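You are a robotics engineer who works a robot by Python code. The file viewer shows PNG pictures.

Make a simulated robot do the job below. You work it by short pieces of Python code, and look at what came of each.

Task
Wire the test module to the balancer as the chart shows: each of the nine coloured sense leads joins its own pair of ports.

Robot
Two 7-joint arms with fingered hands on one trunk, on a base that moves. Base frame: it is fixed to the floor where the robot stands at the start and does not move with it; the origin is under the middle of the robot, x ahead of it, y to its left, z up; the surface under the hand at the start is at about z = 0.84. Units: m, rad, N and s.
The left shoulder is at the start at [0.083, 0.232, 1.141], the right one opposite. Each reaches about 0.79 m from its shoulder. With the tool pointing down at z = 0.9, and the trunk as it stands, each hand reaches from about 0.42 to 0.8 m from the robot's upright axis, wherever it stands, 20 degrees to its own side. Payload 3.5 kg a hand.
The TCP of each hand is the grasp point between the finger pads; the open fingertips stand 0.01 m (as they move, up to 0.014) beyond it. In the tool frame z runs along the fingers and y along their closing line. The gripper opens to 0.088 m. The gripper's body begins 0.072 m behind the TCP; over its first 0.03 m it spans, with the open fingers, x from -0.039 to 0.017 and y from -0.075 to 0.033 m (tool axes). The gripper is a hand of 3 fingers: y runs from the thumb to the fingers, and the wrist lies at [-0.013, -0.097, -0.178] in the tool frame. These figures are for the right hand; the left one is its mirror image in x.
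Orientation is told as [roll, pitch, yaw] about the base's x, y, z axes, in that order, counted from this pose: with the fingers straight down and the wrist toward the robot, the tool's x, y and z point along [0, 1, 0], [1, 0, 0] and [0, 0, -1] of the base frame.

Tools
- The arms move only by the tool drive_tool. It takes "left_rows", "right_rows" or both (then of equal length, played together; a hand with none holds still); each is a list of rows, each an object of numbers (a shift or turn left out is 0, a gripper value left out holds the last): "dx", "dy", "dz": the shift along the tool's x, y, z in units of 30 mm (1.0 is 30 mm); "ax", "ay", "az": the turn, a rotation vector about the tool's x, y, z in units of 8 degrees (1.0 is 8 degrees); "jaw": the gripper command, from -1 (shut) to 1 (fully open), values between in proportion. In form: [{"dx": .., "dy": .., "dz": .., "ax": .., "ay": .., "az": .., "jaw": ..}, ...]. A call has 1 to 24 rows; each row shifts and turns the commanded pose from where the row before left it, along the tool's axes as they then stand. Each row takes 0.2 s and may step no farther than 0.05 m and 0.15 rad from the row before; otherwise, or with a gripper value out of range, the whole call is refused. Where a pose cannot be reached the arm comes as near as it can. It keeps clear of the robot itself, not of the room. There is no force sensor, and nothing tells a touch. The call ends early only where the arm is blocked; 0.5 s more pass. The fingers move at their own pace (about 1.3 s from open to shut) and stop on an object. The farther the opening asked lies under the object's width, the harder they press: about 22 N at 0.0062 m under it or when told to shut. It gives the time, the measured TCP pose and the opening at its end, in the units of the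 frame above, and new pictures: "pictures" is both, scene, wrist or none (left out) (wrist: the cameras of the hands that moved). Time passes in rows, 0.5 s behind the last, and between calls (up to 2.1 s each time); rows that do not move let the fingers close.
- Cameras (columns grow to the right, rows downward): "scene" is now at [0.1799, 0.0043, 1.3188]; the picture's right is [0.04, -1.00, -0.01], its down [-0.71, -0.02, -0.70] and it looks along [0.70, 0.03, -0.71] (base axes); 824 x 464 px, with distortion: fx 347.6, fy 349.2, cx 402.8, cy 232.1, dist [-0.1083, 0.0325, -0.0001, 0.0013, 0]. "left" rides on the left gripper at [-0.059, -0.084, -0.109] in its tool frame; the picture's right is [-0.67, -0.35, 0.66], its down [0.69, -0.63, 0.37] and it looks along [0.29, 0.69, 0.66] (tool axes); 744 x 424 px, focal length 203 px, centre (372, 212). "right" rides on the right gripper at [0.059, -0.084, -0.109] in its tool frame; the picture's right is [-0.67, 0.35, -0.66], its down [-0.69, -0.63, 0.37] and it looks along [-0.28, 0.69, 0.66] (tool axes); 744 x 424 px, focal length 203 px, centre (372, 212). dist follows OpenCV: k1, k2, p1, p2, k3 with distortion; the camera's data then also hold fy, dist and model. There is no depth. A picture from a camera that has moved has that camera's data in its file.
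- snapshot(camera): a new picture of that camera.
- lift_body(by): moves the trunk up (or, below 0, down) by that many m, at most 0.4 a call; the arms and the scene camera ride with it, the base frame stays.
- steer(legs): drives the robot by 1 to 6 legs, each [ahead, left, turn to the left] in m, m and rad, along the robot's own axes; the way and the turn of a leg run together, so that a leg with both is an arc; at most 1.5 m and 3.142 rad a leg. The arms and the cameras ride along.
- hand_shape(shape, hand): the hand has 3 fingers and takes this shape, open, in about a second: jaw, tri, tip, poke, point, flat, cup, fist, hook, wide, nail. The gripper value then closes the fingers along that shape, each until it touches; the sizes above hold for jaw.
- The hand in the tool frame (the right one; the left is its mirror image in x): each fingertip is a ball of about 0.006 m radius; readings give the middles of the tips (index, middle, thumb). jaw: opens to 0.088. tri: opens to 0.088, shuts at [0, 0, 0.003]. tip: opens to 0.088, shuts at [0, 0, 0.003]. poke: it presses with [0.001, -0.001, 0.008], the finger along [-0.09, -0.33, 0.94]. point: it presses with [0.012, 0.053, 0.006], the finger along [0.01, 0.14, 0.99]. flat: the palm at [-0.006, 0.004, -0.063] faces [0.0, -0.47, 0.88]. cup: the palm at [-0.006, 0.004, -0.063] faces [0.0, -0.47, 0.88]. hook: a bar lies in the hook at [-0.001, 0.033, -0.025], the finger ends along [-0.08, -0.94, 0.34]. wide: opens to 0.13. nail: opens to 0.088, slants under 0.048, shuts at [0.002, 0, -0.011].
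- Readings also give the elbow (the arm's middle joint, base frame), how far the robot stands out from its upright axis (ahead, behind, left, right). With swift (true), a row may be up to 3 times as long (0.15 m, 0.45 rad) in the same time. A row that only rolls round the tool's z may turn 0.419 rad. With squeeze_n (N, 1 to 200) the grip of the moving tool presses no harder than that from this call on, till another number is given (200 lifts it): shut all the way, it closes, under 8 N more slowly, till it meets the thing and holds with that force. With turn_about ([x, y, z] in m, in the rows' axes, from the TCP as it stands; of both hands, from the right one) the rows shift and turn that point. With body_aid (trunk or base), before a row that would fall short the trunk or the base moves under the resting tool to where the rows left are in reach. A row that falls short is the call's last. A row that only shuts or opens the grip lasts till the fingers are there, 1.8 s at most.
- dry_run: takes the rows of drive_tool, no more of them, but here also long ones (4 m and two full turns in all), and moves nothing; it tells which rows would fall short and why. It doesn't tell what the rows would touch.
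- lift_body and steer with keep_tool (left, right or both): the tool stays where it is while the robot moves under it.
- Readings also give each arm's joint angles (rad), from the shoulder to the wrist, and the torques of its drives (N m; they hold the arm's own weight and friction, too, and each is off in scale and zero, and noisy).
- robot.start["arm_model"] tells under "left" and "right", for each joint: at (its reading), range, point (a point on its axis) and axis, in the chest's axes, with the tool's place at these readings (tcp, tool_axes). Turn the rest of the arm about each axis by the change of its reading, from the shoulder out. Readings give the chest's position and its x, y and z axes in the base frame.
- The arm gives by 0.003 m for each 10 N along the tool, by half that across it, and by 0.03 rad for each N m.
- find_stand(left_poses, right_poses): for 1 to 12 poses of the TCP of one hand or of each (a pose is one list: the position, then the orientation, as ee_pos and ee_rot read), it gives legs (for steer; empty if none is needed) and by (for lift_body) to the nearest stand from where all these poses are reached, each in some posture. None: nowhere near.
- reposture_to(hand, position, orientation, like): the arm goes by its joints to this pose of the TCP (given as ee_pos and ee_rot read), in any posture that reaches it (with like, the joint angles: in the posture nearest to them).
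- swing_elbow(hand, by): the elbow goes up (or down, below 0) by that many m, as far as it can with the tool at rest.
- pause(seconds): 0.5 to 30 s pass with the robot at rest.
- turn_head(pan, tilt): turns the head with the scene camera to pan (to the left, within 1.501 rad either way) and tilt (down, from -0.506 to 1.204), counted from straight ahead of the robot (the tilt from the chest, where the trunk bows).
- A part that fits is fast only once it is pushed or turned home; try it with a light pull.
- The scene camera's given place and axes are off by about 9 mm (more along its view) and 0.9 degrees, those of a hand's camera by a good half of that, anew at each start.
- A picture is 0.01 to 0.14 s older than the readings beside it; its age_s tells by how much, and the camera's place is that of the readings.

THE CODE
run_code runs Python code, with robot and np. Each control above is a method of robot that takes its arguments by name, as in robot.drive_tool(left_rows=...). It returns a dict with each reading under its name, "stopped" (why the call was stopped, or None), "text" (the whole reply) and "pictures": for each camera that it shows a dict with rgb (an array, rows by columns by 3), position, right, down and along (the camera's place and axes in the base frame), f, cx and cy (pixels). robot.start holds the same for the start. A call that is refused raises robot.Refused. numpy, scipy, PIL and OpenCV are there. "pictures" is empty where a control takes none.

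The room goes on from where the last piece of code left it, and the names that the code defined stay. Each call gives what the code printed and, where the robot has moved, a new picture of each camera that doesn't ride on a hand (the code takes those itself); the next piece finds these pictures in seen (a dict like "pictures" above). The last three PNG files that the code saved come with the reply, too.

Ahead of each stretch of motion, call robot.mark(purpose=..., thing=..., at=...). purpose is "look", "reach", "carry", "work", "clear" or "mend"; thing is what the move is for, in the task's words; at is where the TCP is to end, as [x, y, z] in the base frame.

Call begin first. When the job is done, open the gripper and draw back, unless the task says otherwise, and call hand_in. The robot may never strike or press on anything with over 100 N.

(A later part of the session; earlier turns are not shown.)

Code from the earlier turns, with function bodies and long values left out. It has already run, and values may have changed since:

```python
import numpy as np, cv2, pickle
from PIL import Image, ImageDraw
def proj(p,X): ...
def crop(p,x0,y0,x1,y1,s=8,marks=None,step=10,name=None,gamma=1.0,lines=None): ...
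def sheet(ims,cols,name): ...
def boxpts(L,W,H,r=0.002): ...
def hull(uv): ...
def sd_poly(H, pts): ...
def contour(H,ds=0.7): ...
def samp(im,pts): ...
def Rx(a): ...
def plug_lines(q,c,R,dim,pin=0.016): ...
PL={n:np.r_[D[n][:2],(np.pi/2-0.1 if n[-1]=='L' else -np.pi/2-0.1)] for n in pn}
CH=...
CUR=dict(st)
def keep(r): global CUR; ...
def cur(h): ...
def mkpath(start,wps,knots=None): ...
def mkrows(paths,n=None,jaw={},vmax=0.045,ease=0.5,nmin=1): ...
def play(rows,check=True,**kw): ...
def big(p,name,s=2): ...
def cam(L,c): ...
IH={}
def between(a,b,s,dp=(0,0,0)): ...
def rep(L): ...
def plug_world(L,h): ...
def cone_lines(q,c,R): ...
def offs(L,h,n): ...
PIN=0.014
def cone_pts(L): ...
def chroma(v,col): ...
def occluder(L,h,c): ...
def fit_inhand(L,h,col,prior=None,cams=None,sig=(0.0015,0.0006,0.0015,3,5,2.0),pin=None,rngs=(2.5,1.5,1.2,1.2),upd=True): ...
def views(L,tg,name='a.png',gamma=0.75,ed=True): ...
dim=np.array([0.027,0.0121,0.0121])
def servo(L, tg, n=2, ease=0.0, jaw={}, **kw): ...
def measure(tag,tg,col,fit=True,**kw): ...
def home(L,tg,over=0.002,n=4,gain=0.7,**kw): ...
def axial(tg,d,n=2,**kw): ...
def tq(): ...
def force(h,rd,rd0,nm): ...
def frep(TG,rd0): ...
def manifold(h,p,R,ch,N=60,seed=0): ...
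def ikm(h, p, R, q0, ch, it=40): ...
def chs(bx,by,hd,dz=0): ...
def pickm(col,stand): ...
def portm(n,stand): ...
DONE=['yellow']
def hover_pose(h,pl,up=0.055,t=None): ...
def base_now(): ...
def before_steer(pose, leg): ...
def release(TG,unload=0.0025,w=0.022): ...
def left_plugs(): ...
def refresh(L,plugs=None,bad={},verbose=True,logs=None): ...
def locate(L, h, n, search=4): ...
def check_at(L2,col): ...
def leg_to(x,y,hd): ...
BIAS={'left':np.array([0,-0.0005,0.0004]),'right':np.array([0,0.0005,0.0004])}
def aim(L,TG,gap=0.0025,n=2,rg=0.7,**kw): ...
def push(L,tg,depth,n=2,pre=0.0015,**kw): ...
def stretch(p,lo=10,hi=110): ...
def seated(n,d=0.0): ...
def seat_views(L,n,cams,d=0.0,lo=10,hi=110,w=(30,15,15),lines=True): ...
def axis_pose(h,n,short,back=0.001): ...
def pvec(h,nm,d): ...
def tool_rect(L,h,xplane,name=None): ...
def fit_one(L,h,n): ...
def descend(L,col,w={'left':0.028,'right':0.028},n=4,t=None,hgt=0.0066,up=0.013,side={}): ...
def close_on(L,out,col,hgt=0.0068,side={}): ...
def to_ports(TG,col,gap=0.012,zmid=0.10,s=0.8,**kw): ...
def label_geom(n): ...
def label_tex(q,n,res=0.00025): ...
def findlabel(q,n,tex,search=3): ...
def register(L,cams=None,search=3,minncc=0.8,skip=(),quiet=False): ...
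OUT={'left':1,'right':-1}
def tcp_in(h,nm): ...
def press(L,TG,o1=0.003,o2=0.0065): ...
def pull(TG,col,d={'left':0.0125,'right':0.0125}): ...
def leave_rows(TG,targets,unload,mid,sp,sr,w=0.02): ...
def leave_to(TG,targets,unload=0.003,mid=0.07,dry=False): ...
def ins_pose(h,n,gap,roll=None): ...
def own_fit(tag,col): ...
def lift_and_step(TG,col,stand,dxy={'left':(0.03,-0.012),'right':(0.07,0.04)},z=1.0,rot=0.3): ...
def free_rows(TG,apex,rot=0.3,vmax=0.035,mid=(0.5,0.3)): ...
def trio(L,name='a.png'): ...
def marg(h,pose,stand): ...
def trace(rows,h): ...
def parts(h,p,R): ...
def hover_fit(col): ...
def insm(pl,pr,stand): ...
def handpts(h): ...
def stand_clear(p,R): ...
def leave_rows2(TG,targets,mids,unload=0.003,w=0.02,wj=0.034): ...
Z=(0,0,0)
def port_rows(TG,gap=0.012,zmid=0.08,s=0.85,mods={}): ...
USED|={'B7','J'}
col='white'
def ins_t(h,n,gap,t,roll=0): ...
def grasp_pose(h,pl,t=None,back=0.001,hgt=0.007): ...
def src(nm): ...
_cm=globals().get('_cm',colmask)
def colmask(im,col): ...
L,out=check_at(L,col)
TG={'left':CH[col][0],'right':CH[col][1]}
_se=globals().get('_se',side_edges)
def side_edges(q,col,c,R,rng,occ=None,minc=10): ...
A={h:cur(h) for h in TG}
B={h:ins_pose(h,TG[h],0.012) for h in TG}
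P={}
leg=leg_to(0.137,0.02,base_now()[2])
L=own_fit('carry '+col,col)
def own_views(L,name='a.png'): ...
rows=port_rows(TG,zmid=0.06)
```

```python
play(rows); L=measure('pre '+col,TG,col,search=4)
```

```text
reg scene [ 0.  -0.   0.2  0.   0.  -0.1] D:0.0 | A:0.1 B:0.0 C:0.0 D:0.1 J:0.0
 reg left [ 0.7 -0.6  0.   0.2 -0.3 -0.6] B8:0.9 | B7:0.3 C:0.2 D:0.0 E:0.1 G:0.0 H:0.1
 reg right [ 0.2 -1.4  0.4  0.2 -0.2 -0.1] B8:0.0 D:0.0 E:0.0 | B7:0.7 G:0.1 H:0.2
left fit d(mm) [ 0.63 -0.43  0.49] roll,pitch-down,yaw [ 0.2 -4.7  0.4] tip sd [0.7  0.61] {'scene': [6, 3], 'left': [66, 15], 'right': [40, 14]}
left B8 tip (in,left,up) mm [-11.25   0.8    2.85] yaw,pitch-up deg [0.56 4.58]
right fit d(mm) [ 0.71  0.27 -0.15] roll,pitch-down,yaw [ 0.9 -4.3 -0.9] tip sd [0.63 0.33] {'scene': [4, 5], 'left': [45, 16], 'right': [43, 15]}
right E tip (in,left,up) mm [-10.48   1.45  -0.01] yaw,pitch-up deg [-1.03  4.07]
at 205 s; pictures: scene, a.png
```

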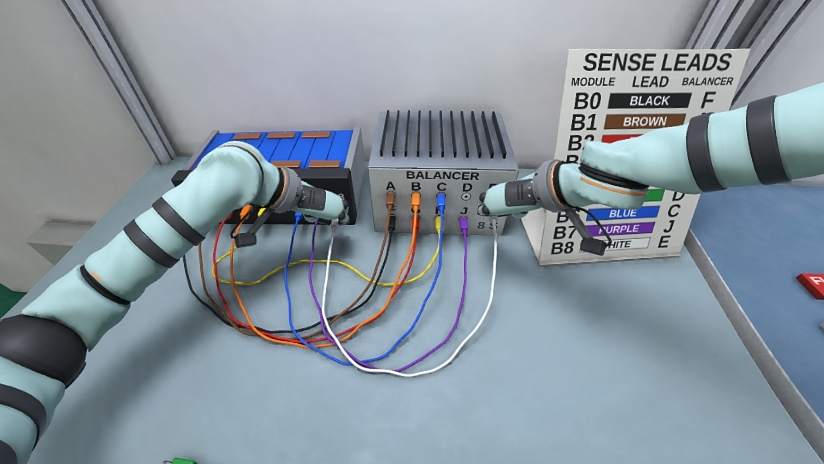

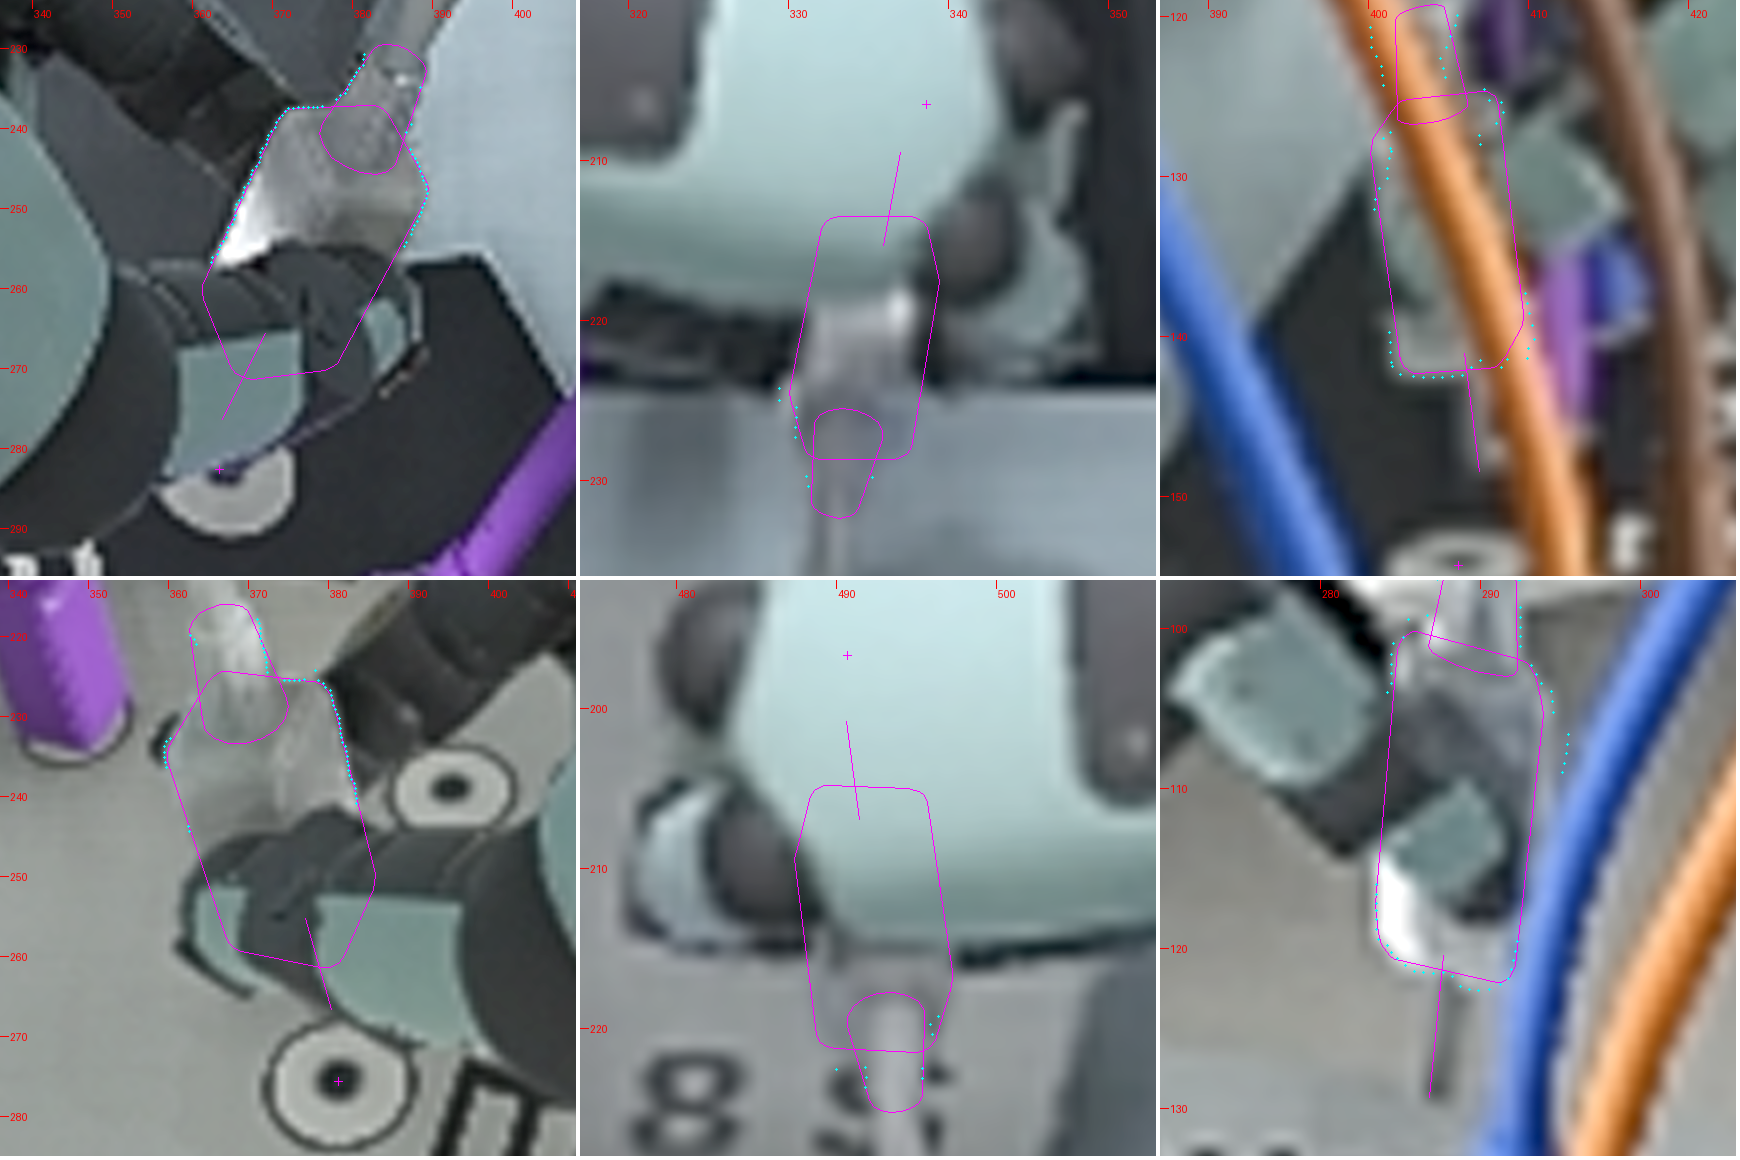

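```python
robot.mark(purpose='work',thing='plug the white sense lead into B8 and E',at=[float(v) for v in ins_pose('left',TG['left'],-0.0135)[0]])
IH0=dict(IH); aim(L,TG,gap=0.0035,n=2,rg=0.55); L=measure('near '+col,TG,col,skip=tuple(TG.values())); print(stand_clear(*cur('right'))); big(L['pics']['left'],'b.png',2)
```

```text
reg scene [-0.1 -0.   0.2  0.1 -0.1  0.2] B5:0.2 D:0.0 | A:0.1 B:0.0 C:0.0 D:0.1 J:0.0
 reg left [ 0.1 -1.5 -0.5  0.7 -0.6 -0.3]  | B7:0.1 B:0.1 C:0.1 D:0.0 E:0.1 G:0.1 H:0.0
 reg right [ 0.3 -1.5  0.4  0.2 -0.2  0. ]  | B7:0.6 A:0.2 G:0.0 H:0.2
left fit d(mm) [ 0.22 -0.31 -0.25] roll,pitch-down,yaw [-0.4  0.2 -0.4] tip sd [0.62 0.51] {'scene': [8, 2], 'left': [68, 22], 'right': [36, 14]}
left B8 tip (in,left,up) mm [-4.39 -0.89  0.41] yaw,pitch-up deg [-0.17  2.06]
right fit d(mm) [ 0.63  0.77 -0.73] roll,pitch-down,yaw [ 1.  -0.  -0.9] tip sd [0.69 0.44] {'scene': [13, 5], 'left': [47, 17], 'right': [47, 17]}
right E tip (in,left,up) mm [-3.65 -0.5   0.9 ] yaw,pitch-up deg [-1.43  2.07]
0.04142177948113476
at 206 s; pictures: scene, a.png, b.png
```

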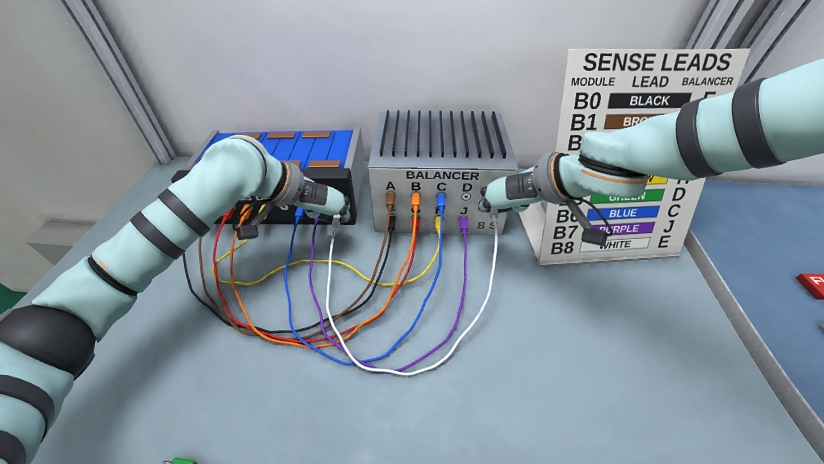

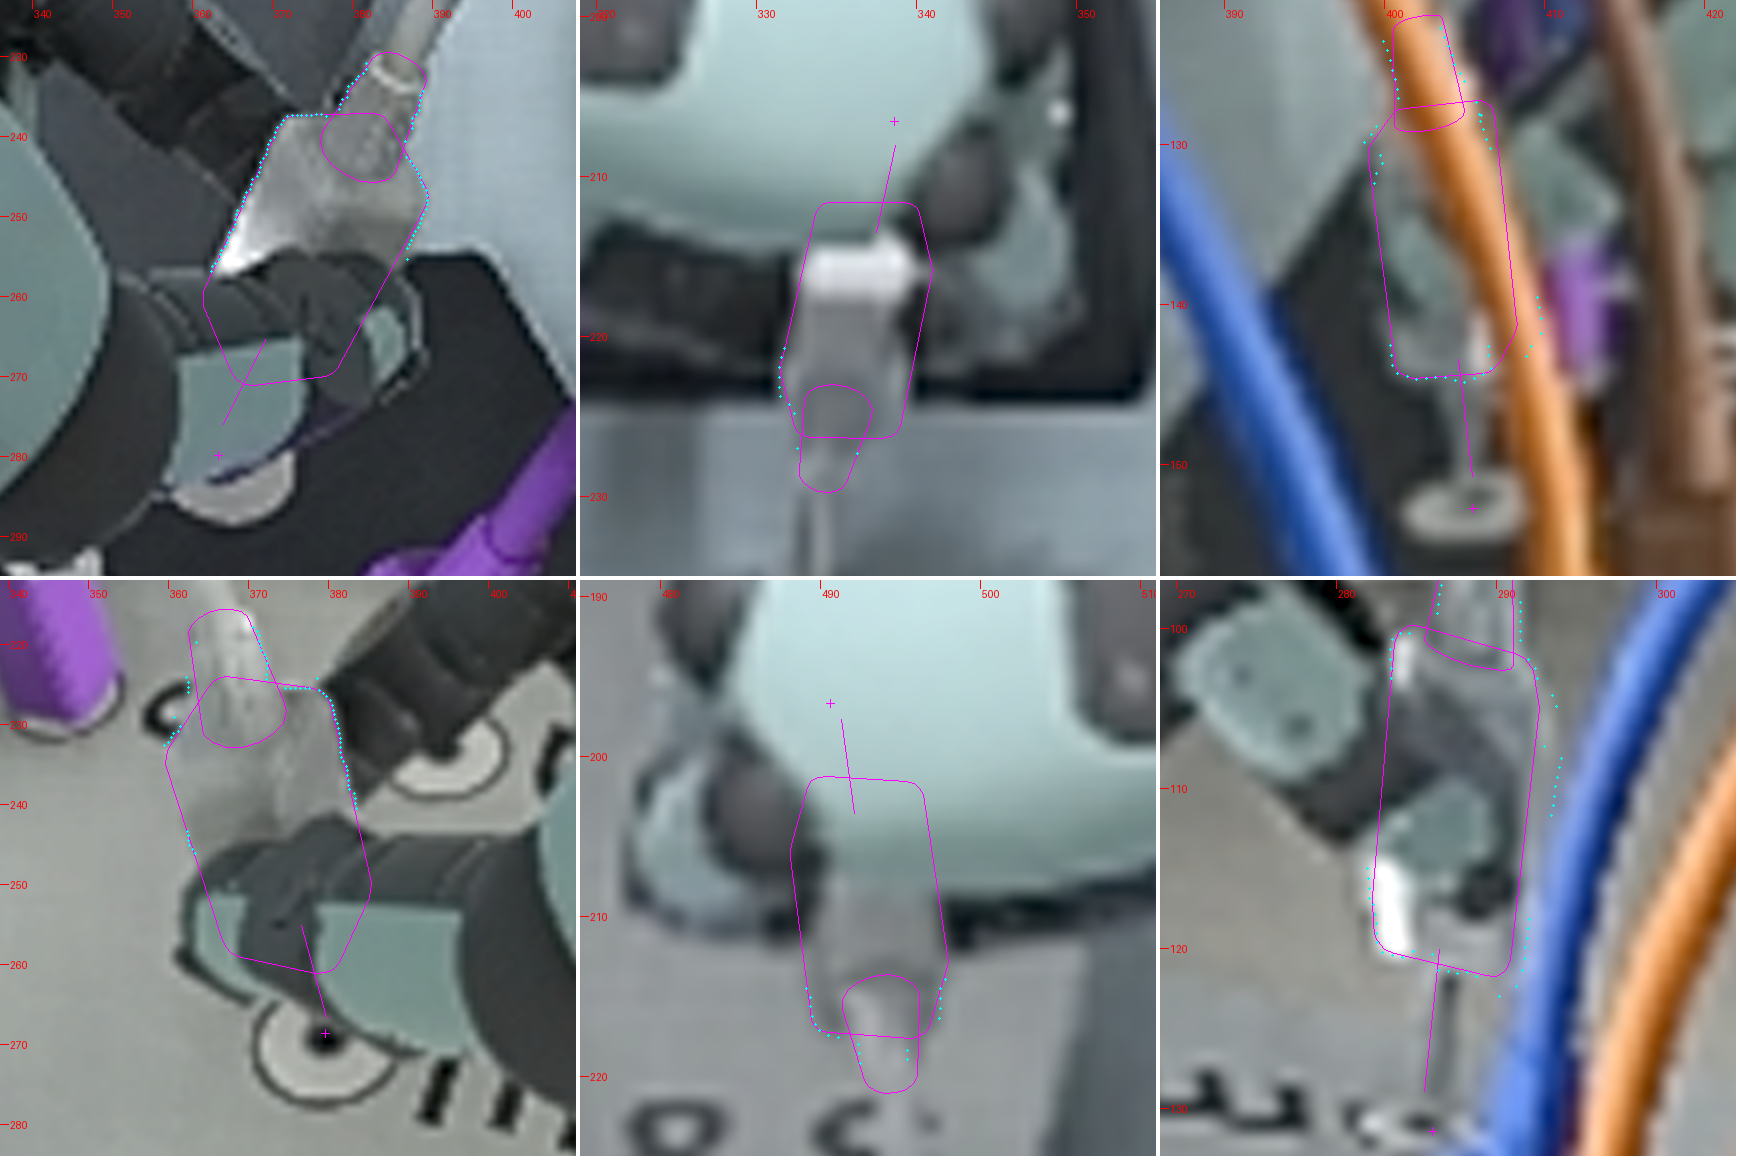

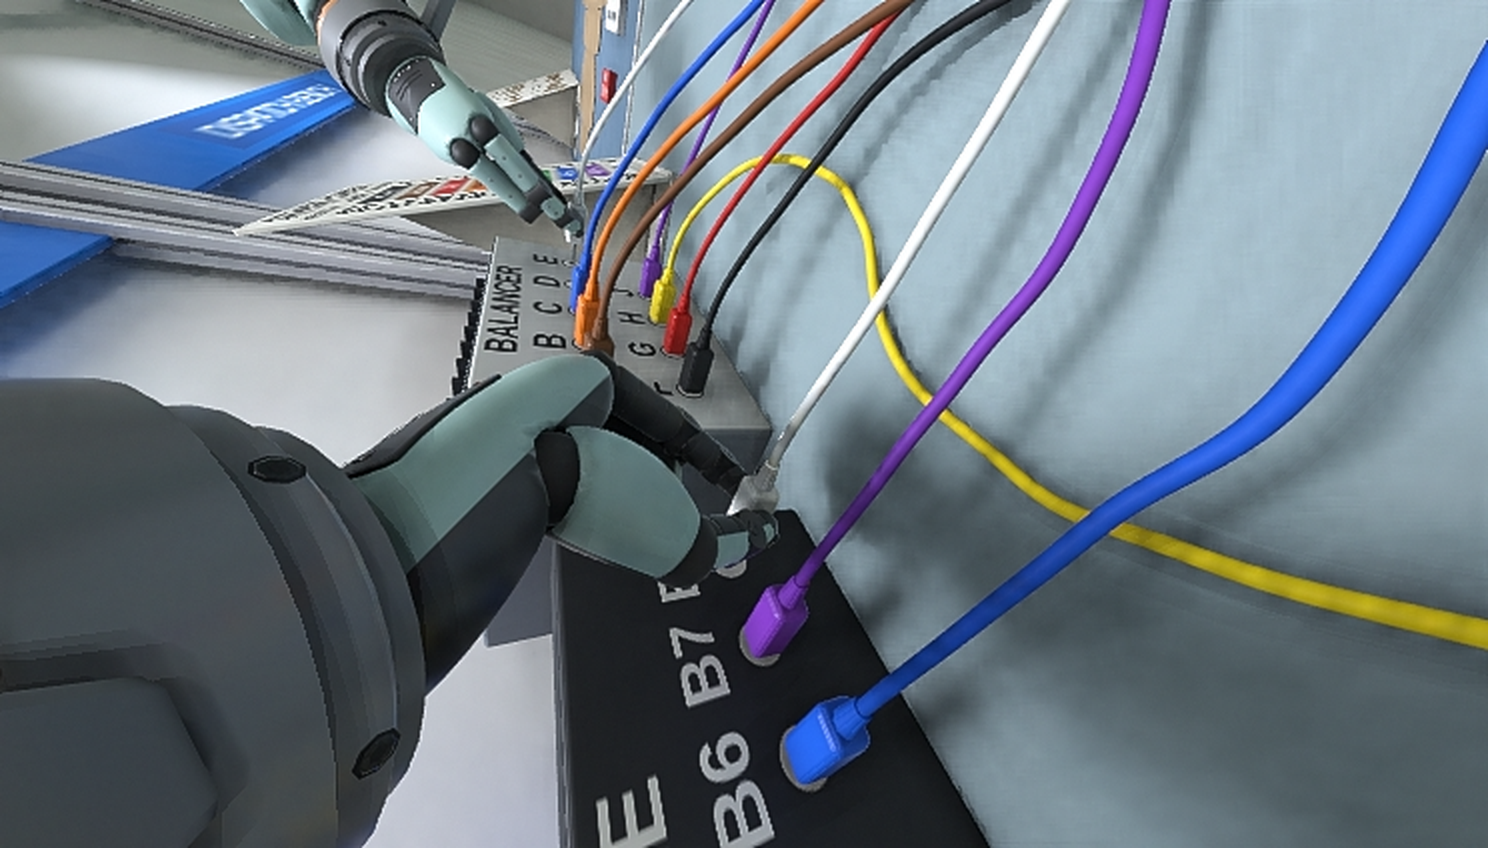

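```python
B0_=dict(BIAS); BIAS['right']=np.array([0,0.0003,0.0012])
RD0=dict(CUR); IH0=dict(IH); push(L,TG,0.005,n=3); BIAS.update(B0_); frep(TG,RD0); L=measure('in '+col,TG,col,skip=tuple(TG.values()),quiet=True)
```

```text
left F [ 1.2 -1.7 -1. ] tcp [-25.3  -1.1   2.3] gap 0.01
right F [ 3.1  0.5 -0.2] tcp [-24.1   0.5   4. ] gap 0.0062
left fit d(mm) [-2.01  0.01 -1.27] roll,pitch-down,yaw [ 0.7  0.2 -0.5] tip sd [0.54 0.46] {'scene': [21, 4], 'left': [63, 12], 'right': [38, 14]}
left B8 tip (in,left,up) mm [ 3.26 -1.37 -0.72] yaw,pitch-up deg [-0.67  1.92]
right fit d(mm) [-0.96 -0.21 -0.15] roll,pitch-down,yaw [ 0.   1.9 -1.9] tip sd [0.66 0.36] {'scene': [9, 3], 'left': [58, 21], 'right': [51, 12]}
right E tip (in,left,up) mm [3.71 0.29 0.55] yaw,pitch-up deg [-3.26  0.08]
at 208 s; pictures: scene, a.png
```

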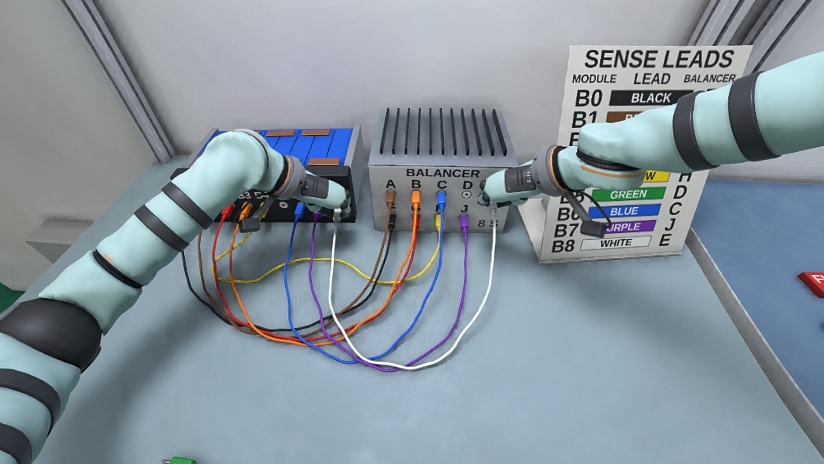

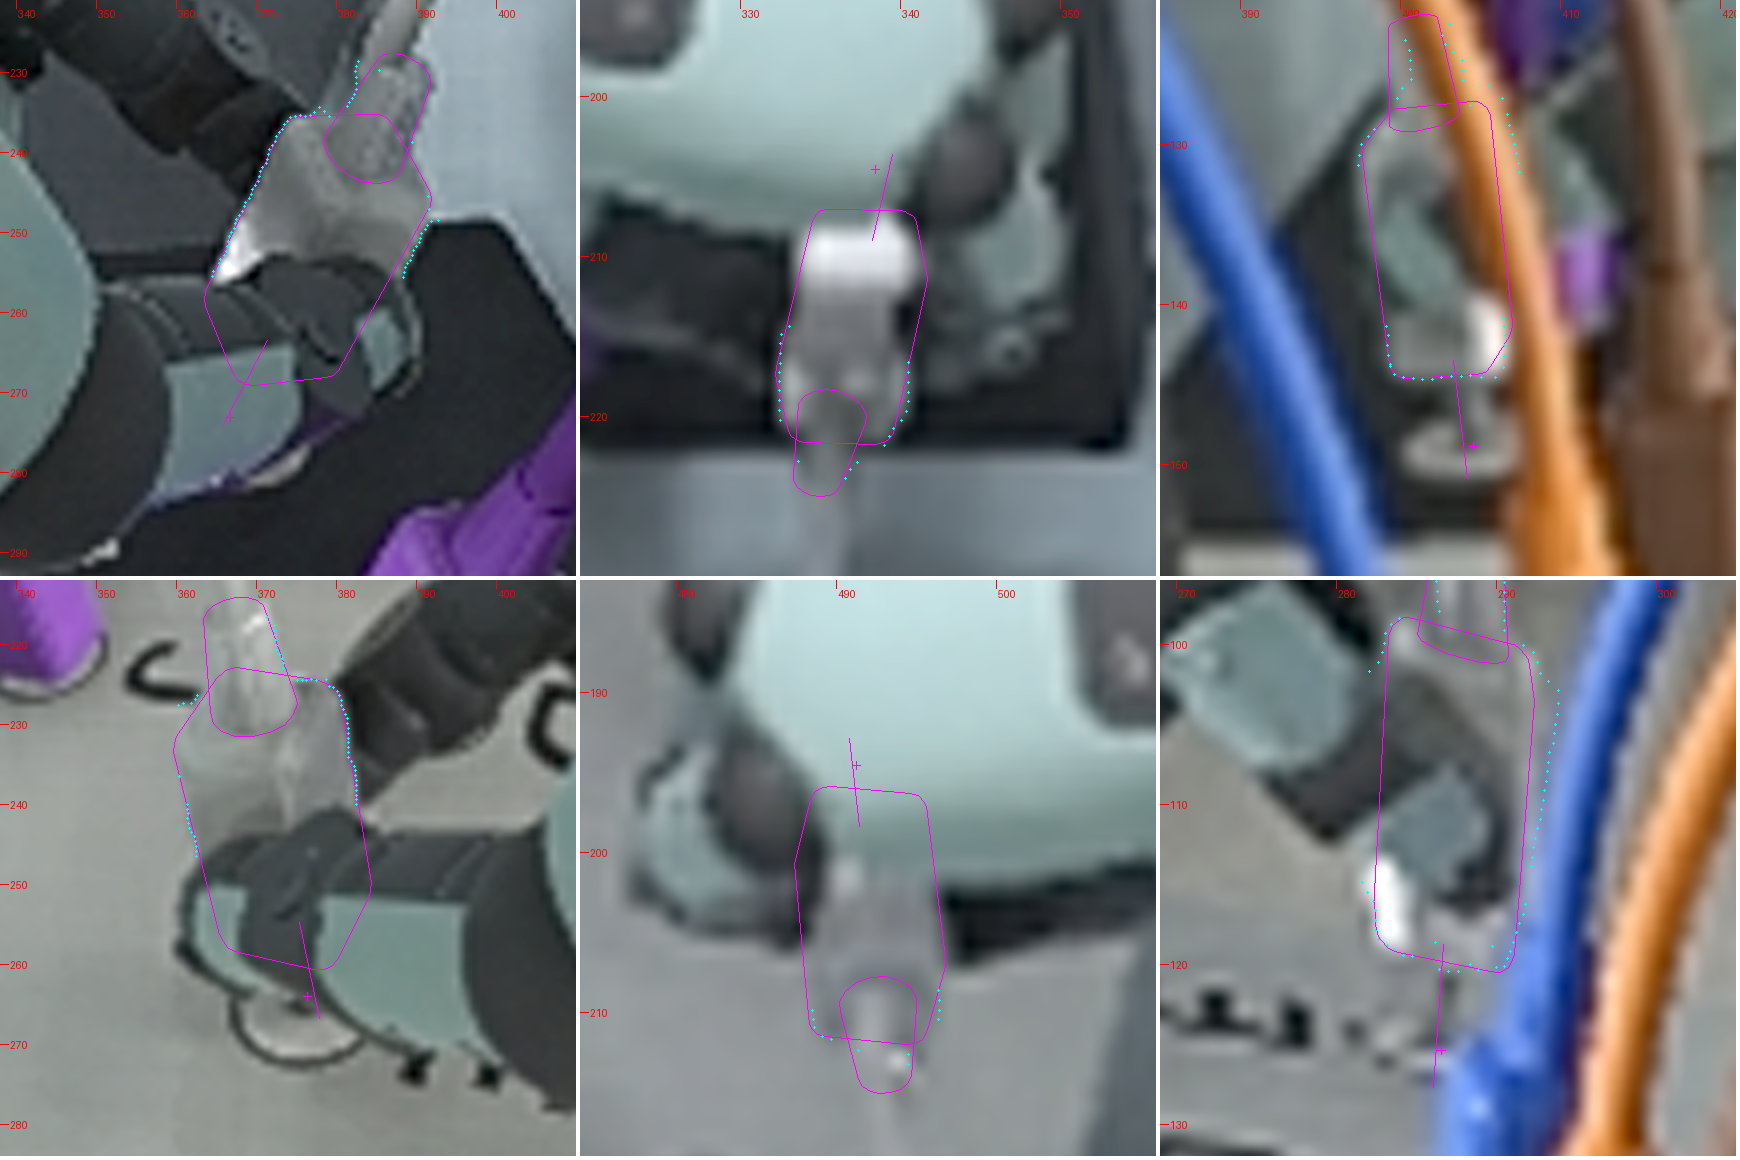

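```python
fit_inhand(L,'right',col,IH0['right'],sig=(0.0015,0.0006,0.0015,3,2,0.7)); offs(L,'right','E')
fit_inhand(L,'left',col,IH0['left'],sig=(0.002,0.0006,0.0008,3,3,1.5),cams=['left','scene']); offs(L,'left','B8')
ok=press(L,TG); print(ok); L=measure('home '+col,TG,col,skip=tuple(TG.values()),quiet=True); print(stand_clear(*cur('right')))
```

```text
right fit d(mm) [-0.98 -0.01 -0.15] roll,pitch-down,yaw [-0.3  2.1 -0.5] tip sd [0.42 0.34] {'scene': [10, 2], 'left': [59, 21], 'right': [51, 11]}
right E tip (in,left,up) mm [3.72 1.16 0.51] yaw,pitch-up deg [-1.86 -0.01]
left fit d(mm) [-2.1   0.09 -1.21] roll,pitch-down,yaw [-0.2 -0.7  0.3] tip sd [0.71 0.68] {'left': [63, 12], 'scene': [21, 4]}
left B8 tip (in,left,up) mm [ 3.15 -0.89 -0.25] yaw,pitch-up deg [0.13 2.77]
left F [8.9 2.  1.1] tcp [-15.   -1.9   4.3] gap 0.0077
right F [ 5.8 -2.8  1.3] tcp [-15.1   1.1   4. ] gap 0.0066
   left lat err [1.6 0.4] thumb -0.003
   right lat err [-2.7 -0.7] thumb -0.0024
left F [14.2  5.3  3.1] tcp [-12.   -0.4   4.5] gap 0.0081
right F [11.1 -8.8  3.7] tcp [-12.3  -2.1   2.8] gap 0.0066
   lat err {'left': array([0. , 0.2]), 'right': array([0.5, 0.5])} thumbs [-0.0043, -0.0027]
True
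left fit d(mm) [-5.36 -0.37 -0.79] roll,pitch-down,yaw [-0.6  0.4  2.2] tip sd [0.69 0.58] {'scene': [26, 4], 'left': [72, 17], 'right': [29, 13]}
left B8 tip (in,left,up) mm [12.98  0.52  1.18] yaw,pitch-up deg [1.6  1.59]
right fit d(mm) [-2.79 -0.33  0.  ] roll,pitch-down,yaw [-1.6  1.2  1.1] tip sd [0.75 0.47] {'scene': [11, 3], 'left': [28, 21], 'right': [33, 17]}
right E tip (in,left,up) mm [13.8  -0.18  0.97] yaw,pitch-up deg [0.37 0.76]
0.02272497388261767
at 210 s; pictures: scene, a.png
```

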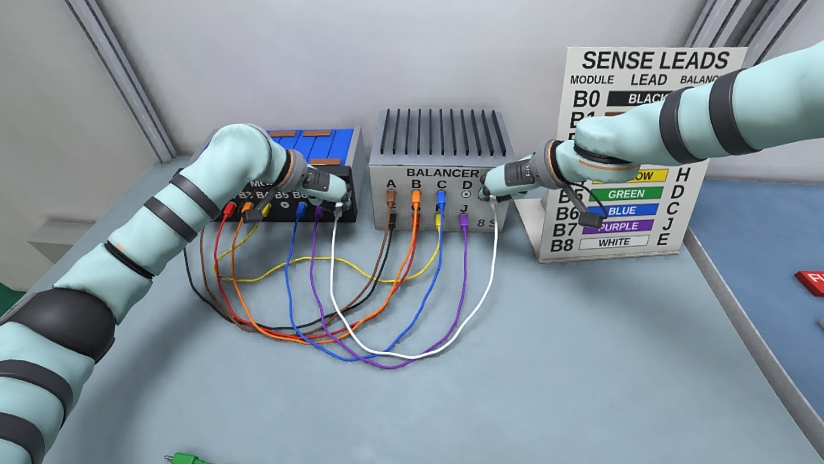

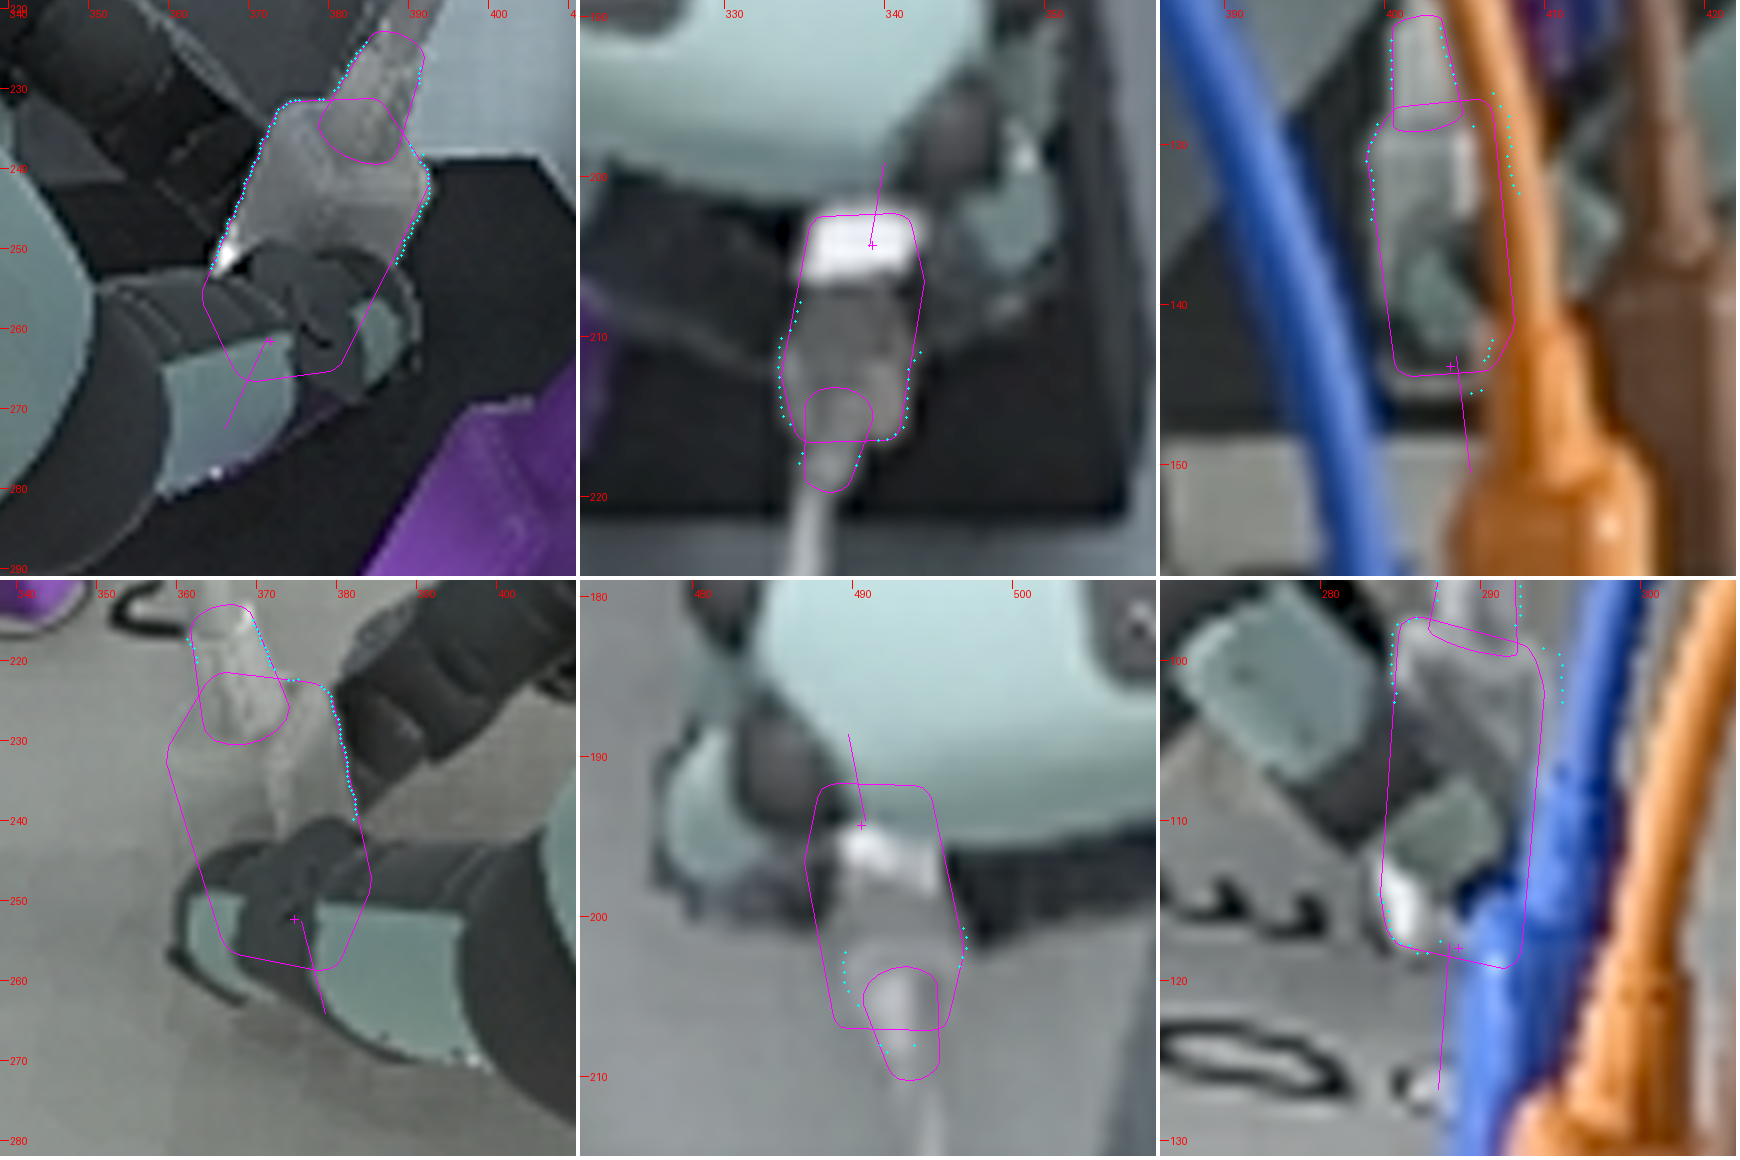

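```python
robot.mark(purpose='work',thing='light pull on the white plugs',at=[float(v) for v in cur('left')[0]])
play({'left_rows':[pvec('left','B8',np.array([-0.0155,-0.0015,0.001])/3)]*3,'right_rows':[pvec('right','E',np.array([-0.0145,0.0035,0.001])/3)]*3},False); frep(TG,RD0)
L=measure('pull '+col,TG,col,skip=tuple(TG.values()),quiet=True); big(L['pics']['scene'],'b.png',2)
TILTH={'left':np.radians(30),'right':np.radians(34)}
for by in (0.05,0.02):
  for bx in (-0.1,-0.12,-0.14):
    print(bx,by,[(float(a),b) for a,b in pickm('green',(bx,by,-0.094))])
```

```text
left F [-5.6  0.1 -0.9] tcp [-15.2   0.4   2.7] gap 0.0075
right F [-4.  -1.7 -0.8] tcp [-14.8  -1.    3.3] gap 0.006
left fit d(mm) [-1.76 -0.39 -0.23] roll,pitch-down,yaw [-0.3 -0.8 -0.5] tip sd [0.6  0.51] {'scene': [20, 5], 'left': [68, 22], 'right': [35, 14]}
left B8 tip (in,left,up) mm [12.58  0.31  1.48] yaw,pitch-up deg [-0.71  3.09]
right fit d(mm) [-0.22 -0.81  1.2 ] roll,pitch-down,yaw [-0.2 -1.   1.4] tip sd [0.74 0.5 ] {'scene': [5, 2], 'left': [30, 17], 'right': [42, 12]}
right E tip (in,left,up) mm [13.22 -0.25  1.46] yaw,pitch-up deg [0.08 3.1 ]
-0.1 0.05 [(0.28, 4), (0.19, 4)]
-0.12 0.05 [(0.35, 4), (0.27, 4)]
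-0.14 0.05 [(0.43, 4), (0.34, 4)]
-0.1 0.02 [(0.26, 4), (0.18, 4)]
-0.12 0.02 [(0.34, 4), (0.25, 4)]
-0.14 0.02 [(0.42, 4), (0.28, 6)]
at 211 s; pictures: scene, a.png, b.png
```

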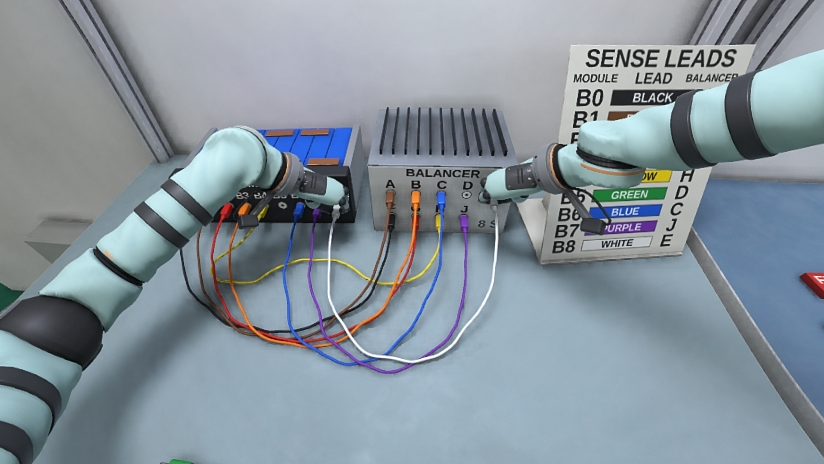

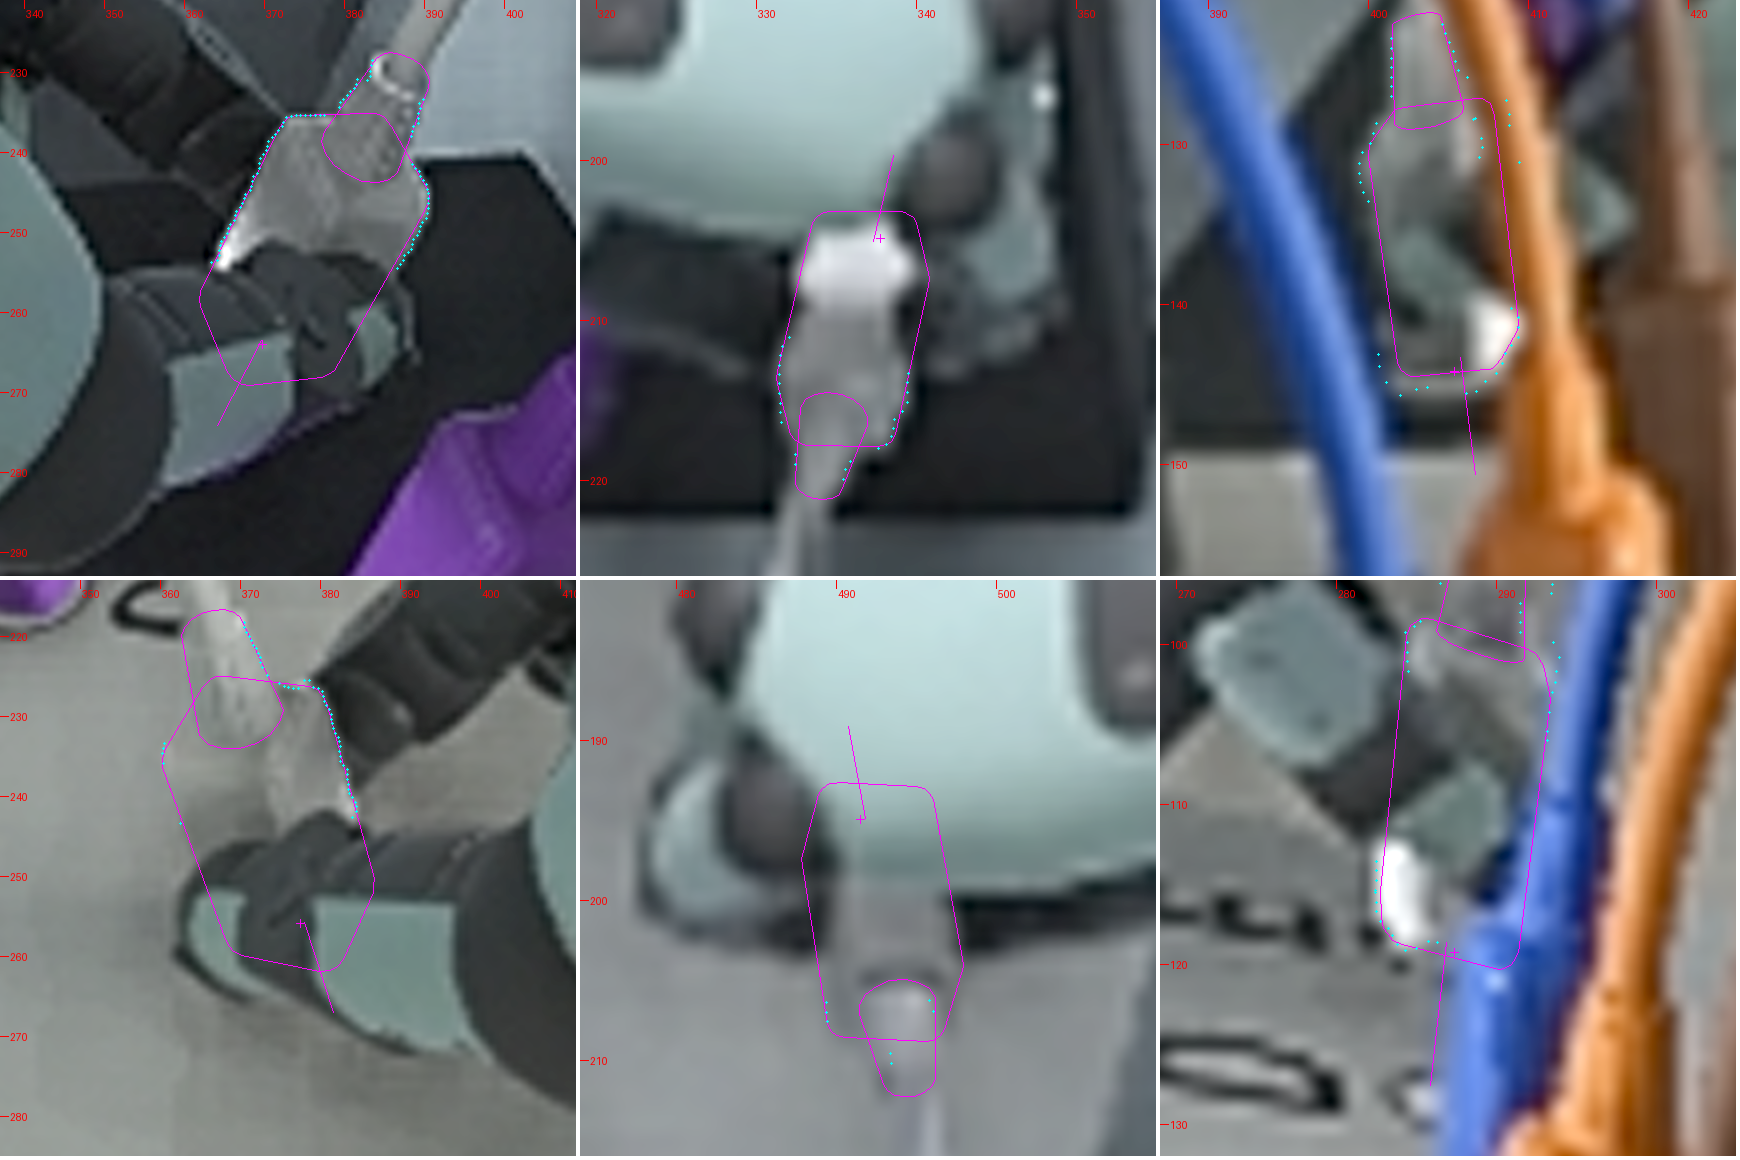

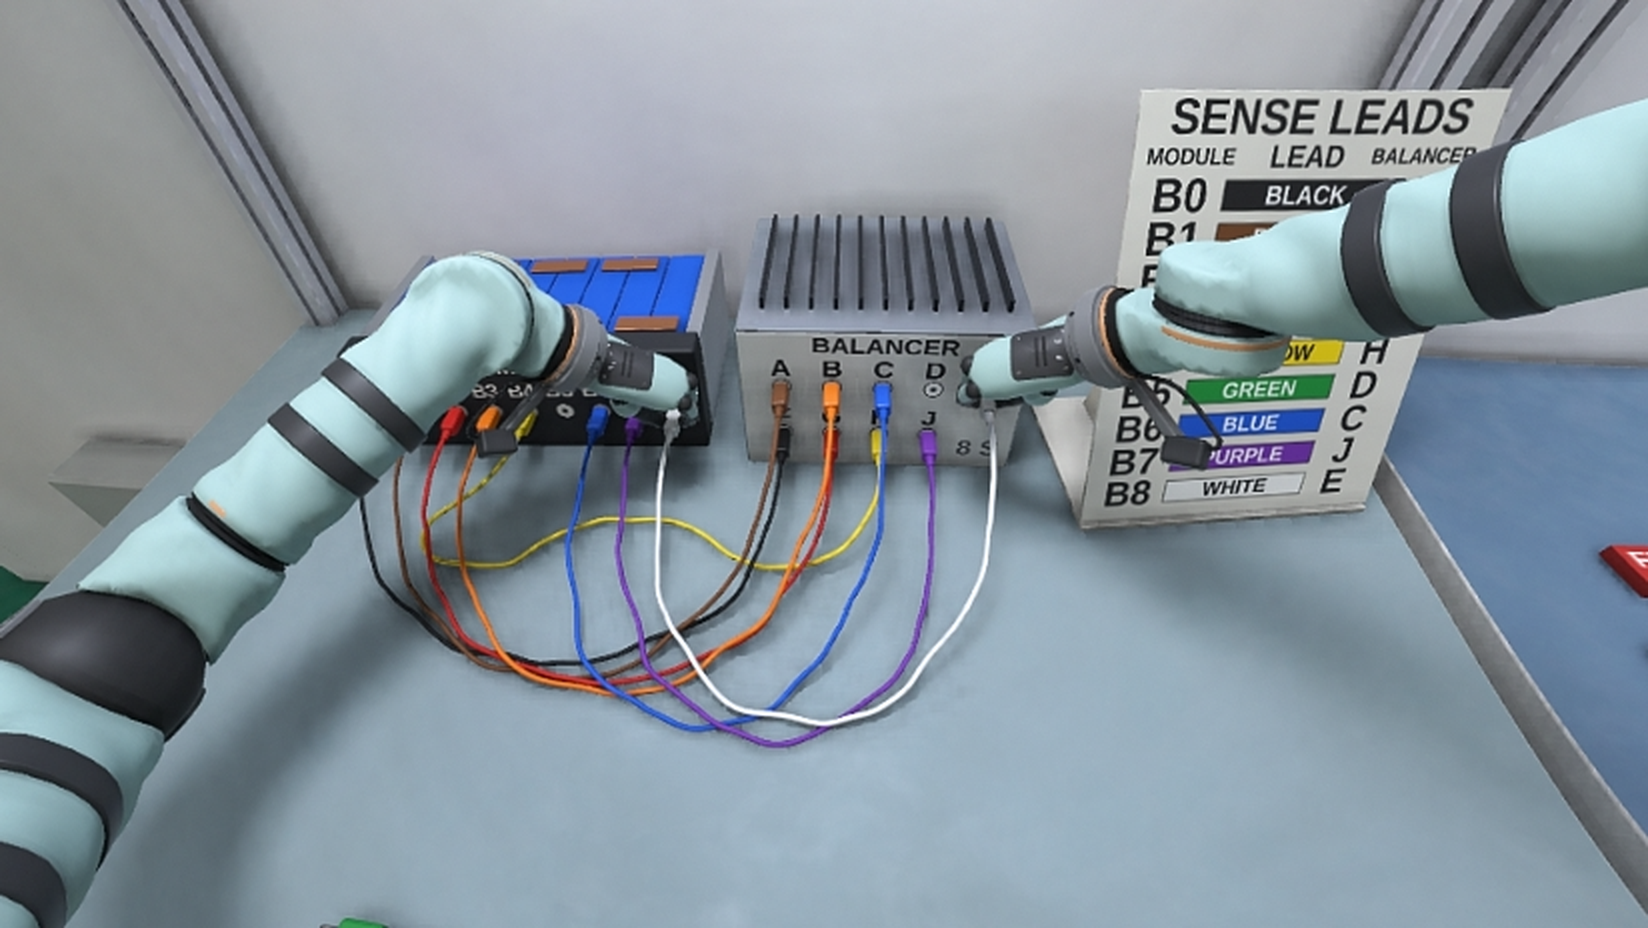

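```python
USED|={'B8','E'}; DONE.append('white'); col='green'
leg=leg_to(-0.12,0.048,base_now()[2]); leg[2]=0.0; print(leg)
T={h:before_steer(hover_pose(h,PL[col+s],0.07),leg) for h,s in(('left','L'),('right','R'))}; print({h:T[h][0] for h in T})
rows=None
for sp,sr,dp,dr in [(0.45,0.45,(-0.01,0,-0.03),Z),(0.45,0.45,(-0.03,0,-0.035),(0,-6,0)),(0.4,0.45,(-0.03,0.02,-0.04),(0,-10,0)),(0.35,0.55,(-0.03,0.02,-0.04),(0,-10,0))]:
    r_=leave_rows2(TG,T,{'left':(0.45,0.45,Z,Z),'right':(sp,sr,dp,dr)}); tx=robot.dry_run(**{k:v[:24] for k,v in r_.items()})['text'].split('\n')[0]
    print(len(r_['left_rows']),[float(round(stand_clear(*x),3)) for x in trace(r_,'right')],tx[:150])
    if 'every row' in tx and rows is None: rows=r_
print([np.round(x[0],3).tolist() for x in trace(rows,'left')[::2]]); print([np.round(x[0],3).tolist() for x in trace(rows,'right')[::2]])
```

```text
[-0.2619898642172838, -0.001466644949935059, 0.0]
{'left': array([0.6691, 0.2568, 0.9208]), 'right': array([ 0.5658, -0.3744,  0.9207])}
19 [0.024, 0.024, 0.032, 0.043, 0.05, 0.049, 0.043, 0.043, 0.059, 0.046, 0.052, 0.063, 0.074, 0.083, 0.089, 0.092, 0.091, 0.091, 0.09] every row is in reach
20 [0.024, 0.024, 0.031, 0.041, 0.05, 0.05, 0.045, 0.046, 0.061, 0.062, 0.065, 0.076, 0.085, 0.093, 0.098, 0.1, 0.1, 0.097, 0.093, 0.09] right hand would fall short: row 14 (row 14: joint 5 at its end (1 is at the shoulder); short by 0.011 m and 0.07 rad; another posture of the arm reac
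20 [0.024, 0.024, 0.031, 0.042, 0.05, 0.05, 0.047, 0.049, 0.06, 0.075, 0.069, 0.071, 0.078, 0.086, 0.091, 0.094, 0.096, 0.095, 0.092, 0.09] right hand would fall short: row 11, 12, 13, 14, 15 (row 11: joint 5 at its end (1 is at the shoulder); short by 0.008 m and 0.035 rad; another postur
23 [0.024, 0.024, 0.03, 0.039, 0.048, 0.05, 0.049, 0.047, 0.05, 0.058, 0.072, 0.068, 0.064, 0.066, 0.073, 0.08, 0.084, 0.087, 0.09, 0.092, 0.091, 0.091, 0.09] right hand would fall short: row 12, 13, 14 (row 12: joint 5 at its end (1 is at the shoulder); short by 0.007 m and 0.052 rad; another posture of the
[[0.795, 0.111, 0.891], [0.792, 0.112, 0.904], [0.78, 0.113, 0.936], [0.766, 0.121, 0.955], [0.749, 0.146, 0.97], [0.731, 0.175, 0.977], [0.713, 0.2, 0.972], [0.697, 0.223, 0.957], [0.682, 0.243, 0.938], [0.672, 0.257, 0.921]]
[[0.748, -0.154, 0.938], [0.743, -0.152, 0.952], [0.73, -0.151, 0.983], [0.708, -0.161, 0.988], [0.678, -0.2, 0.99], [0.647, -0.248, 0.991], [0.621, -0.287, 0.983], [0.598, -0.323, 0.963], [0.581, -0.353, 0.939], [0.569, -0.375, 0.921]]
at 211 s; pictures: scene
```

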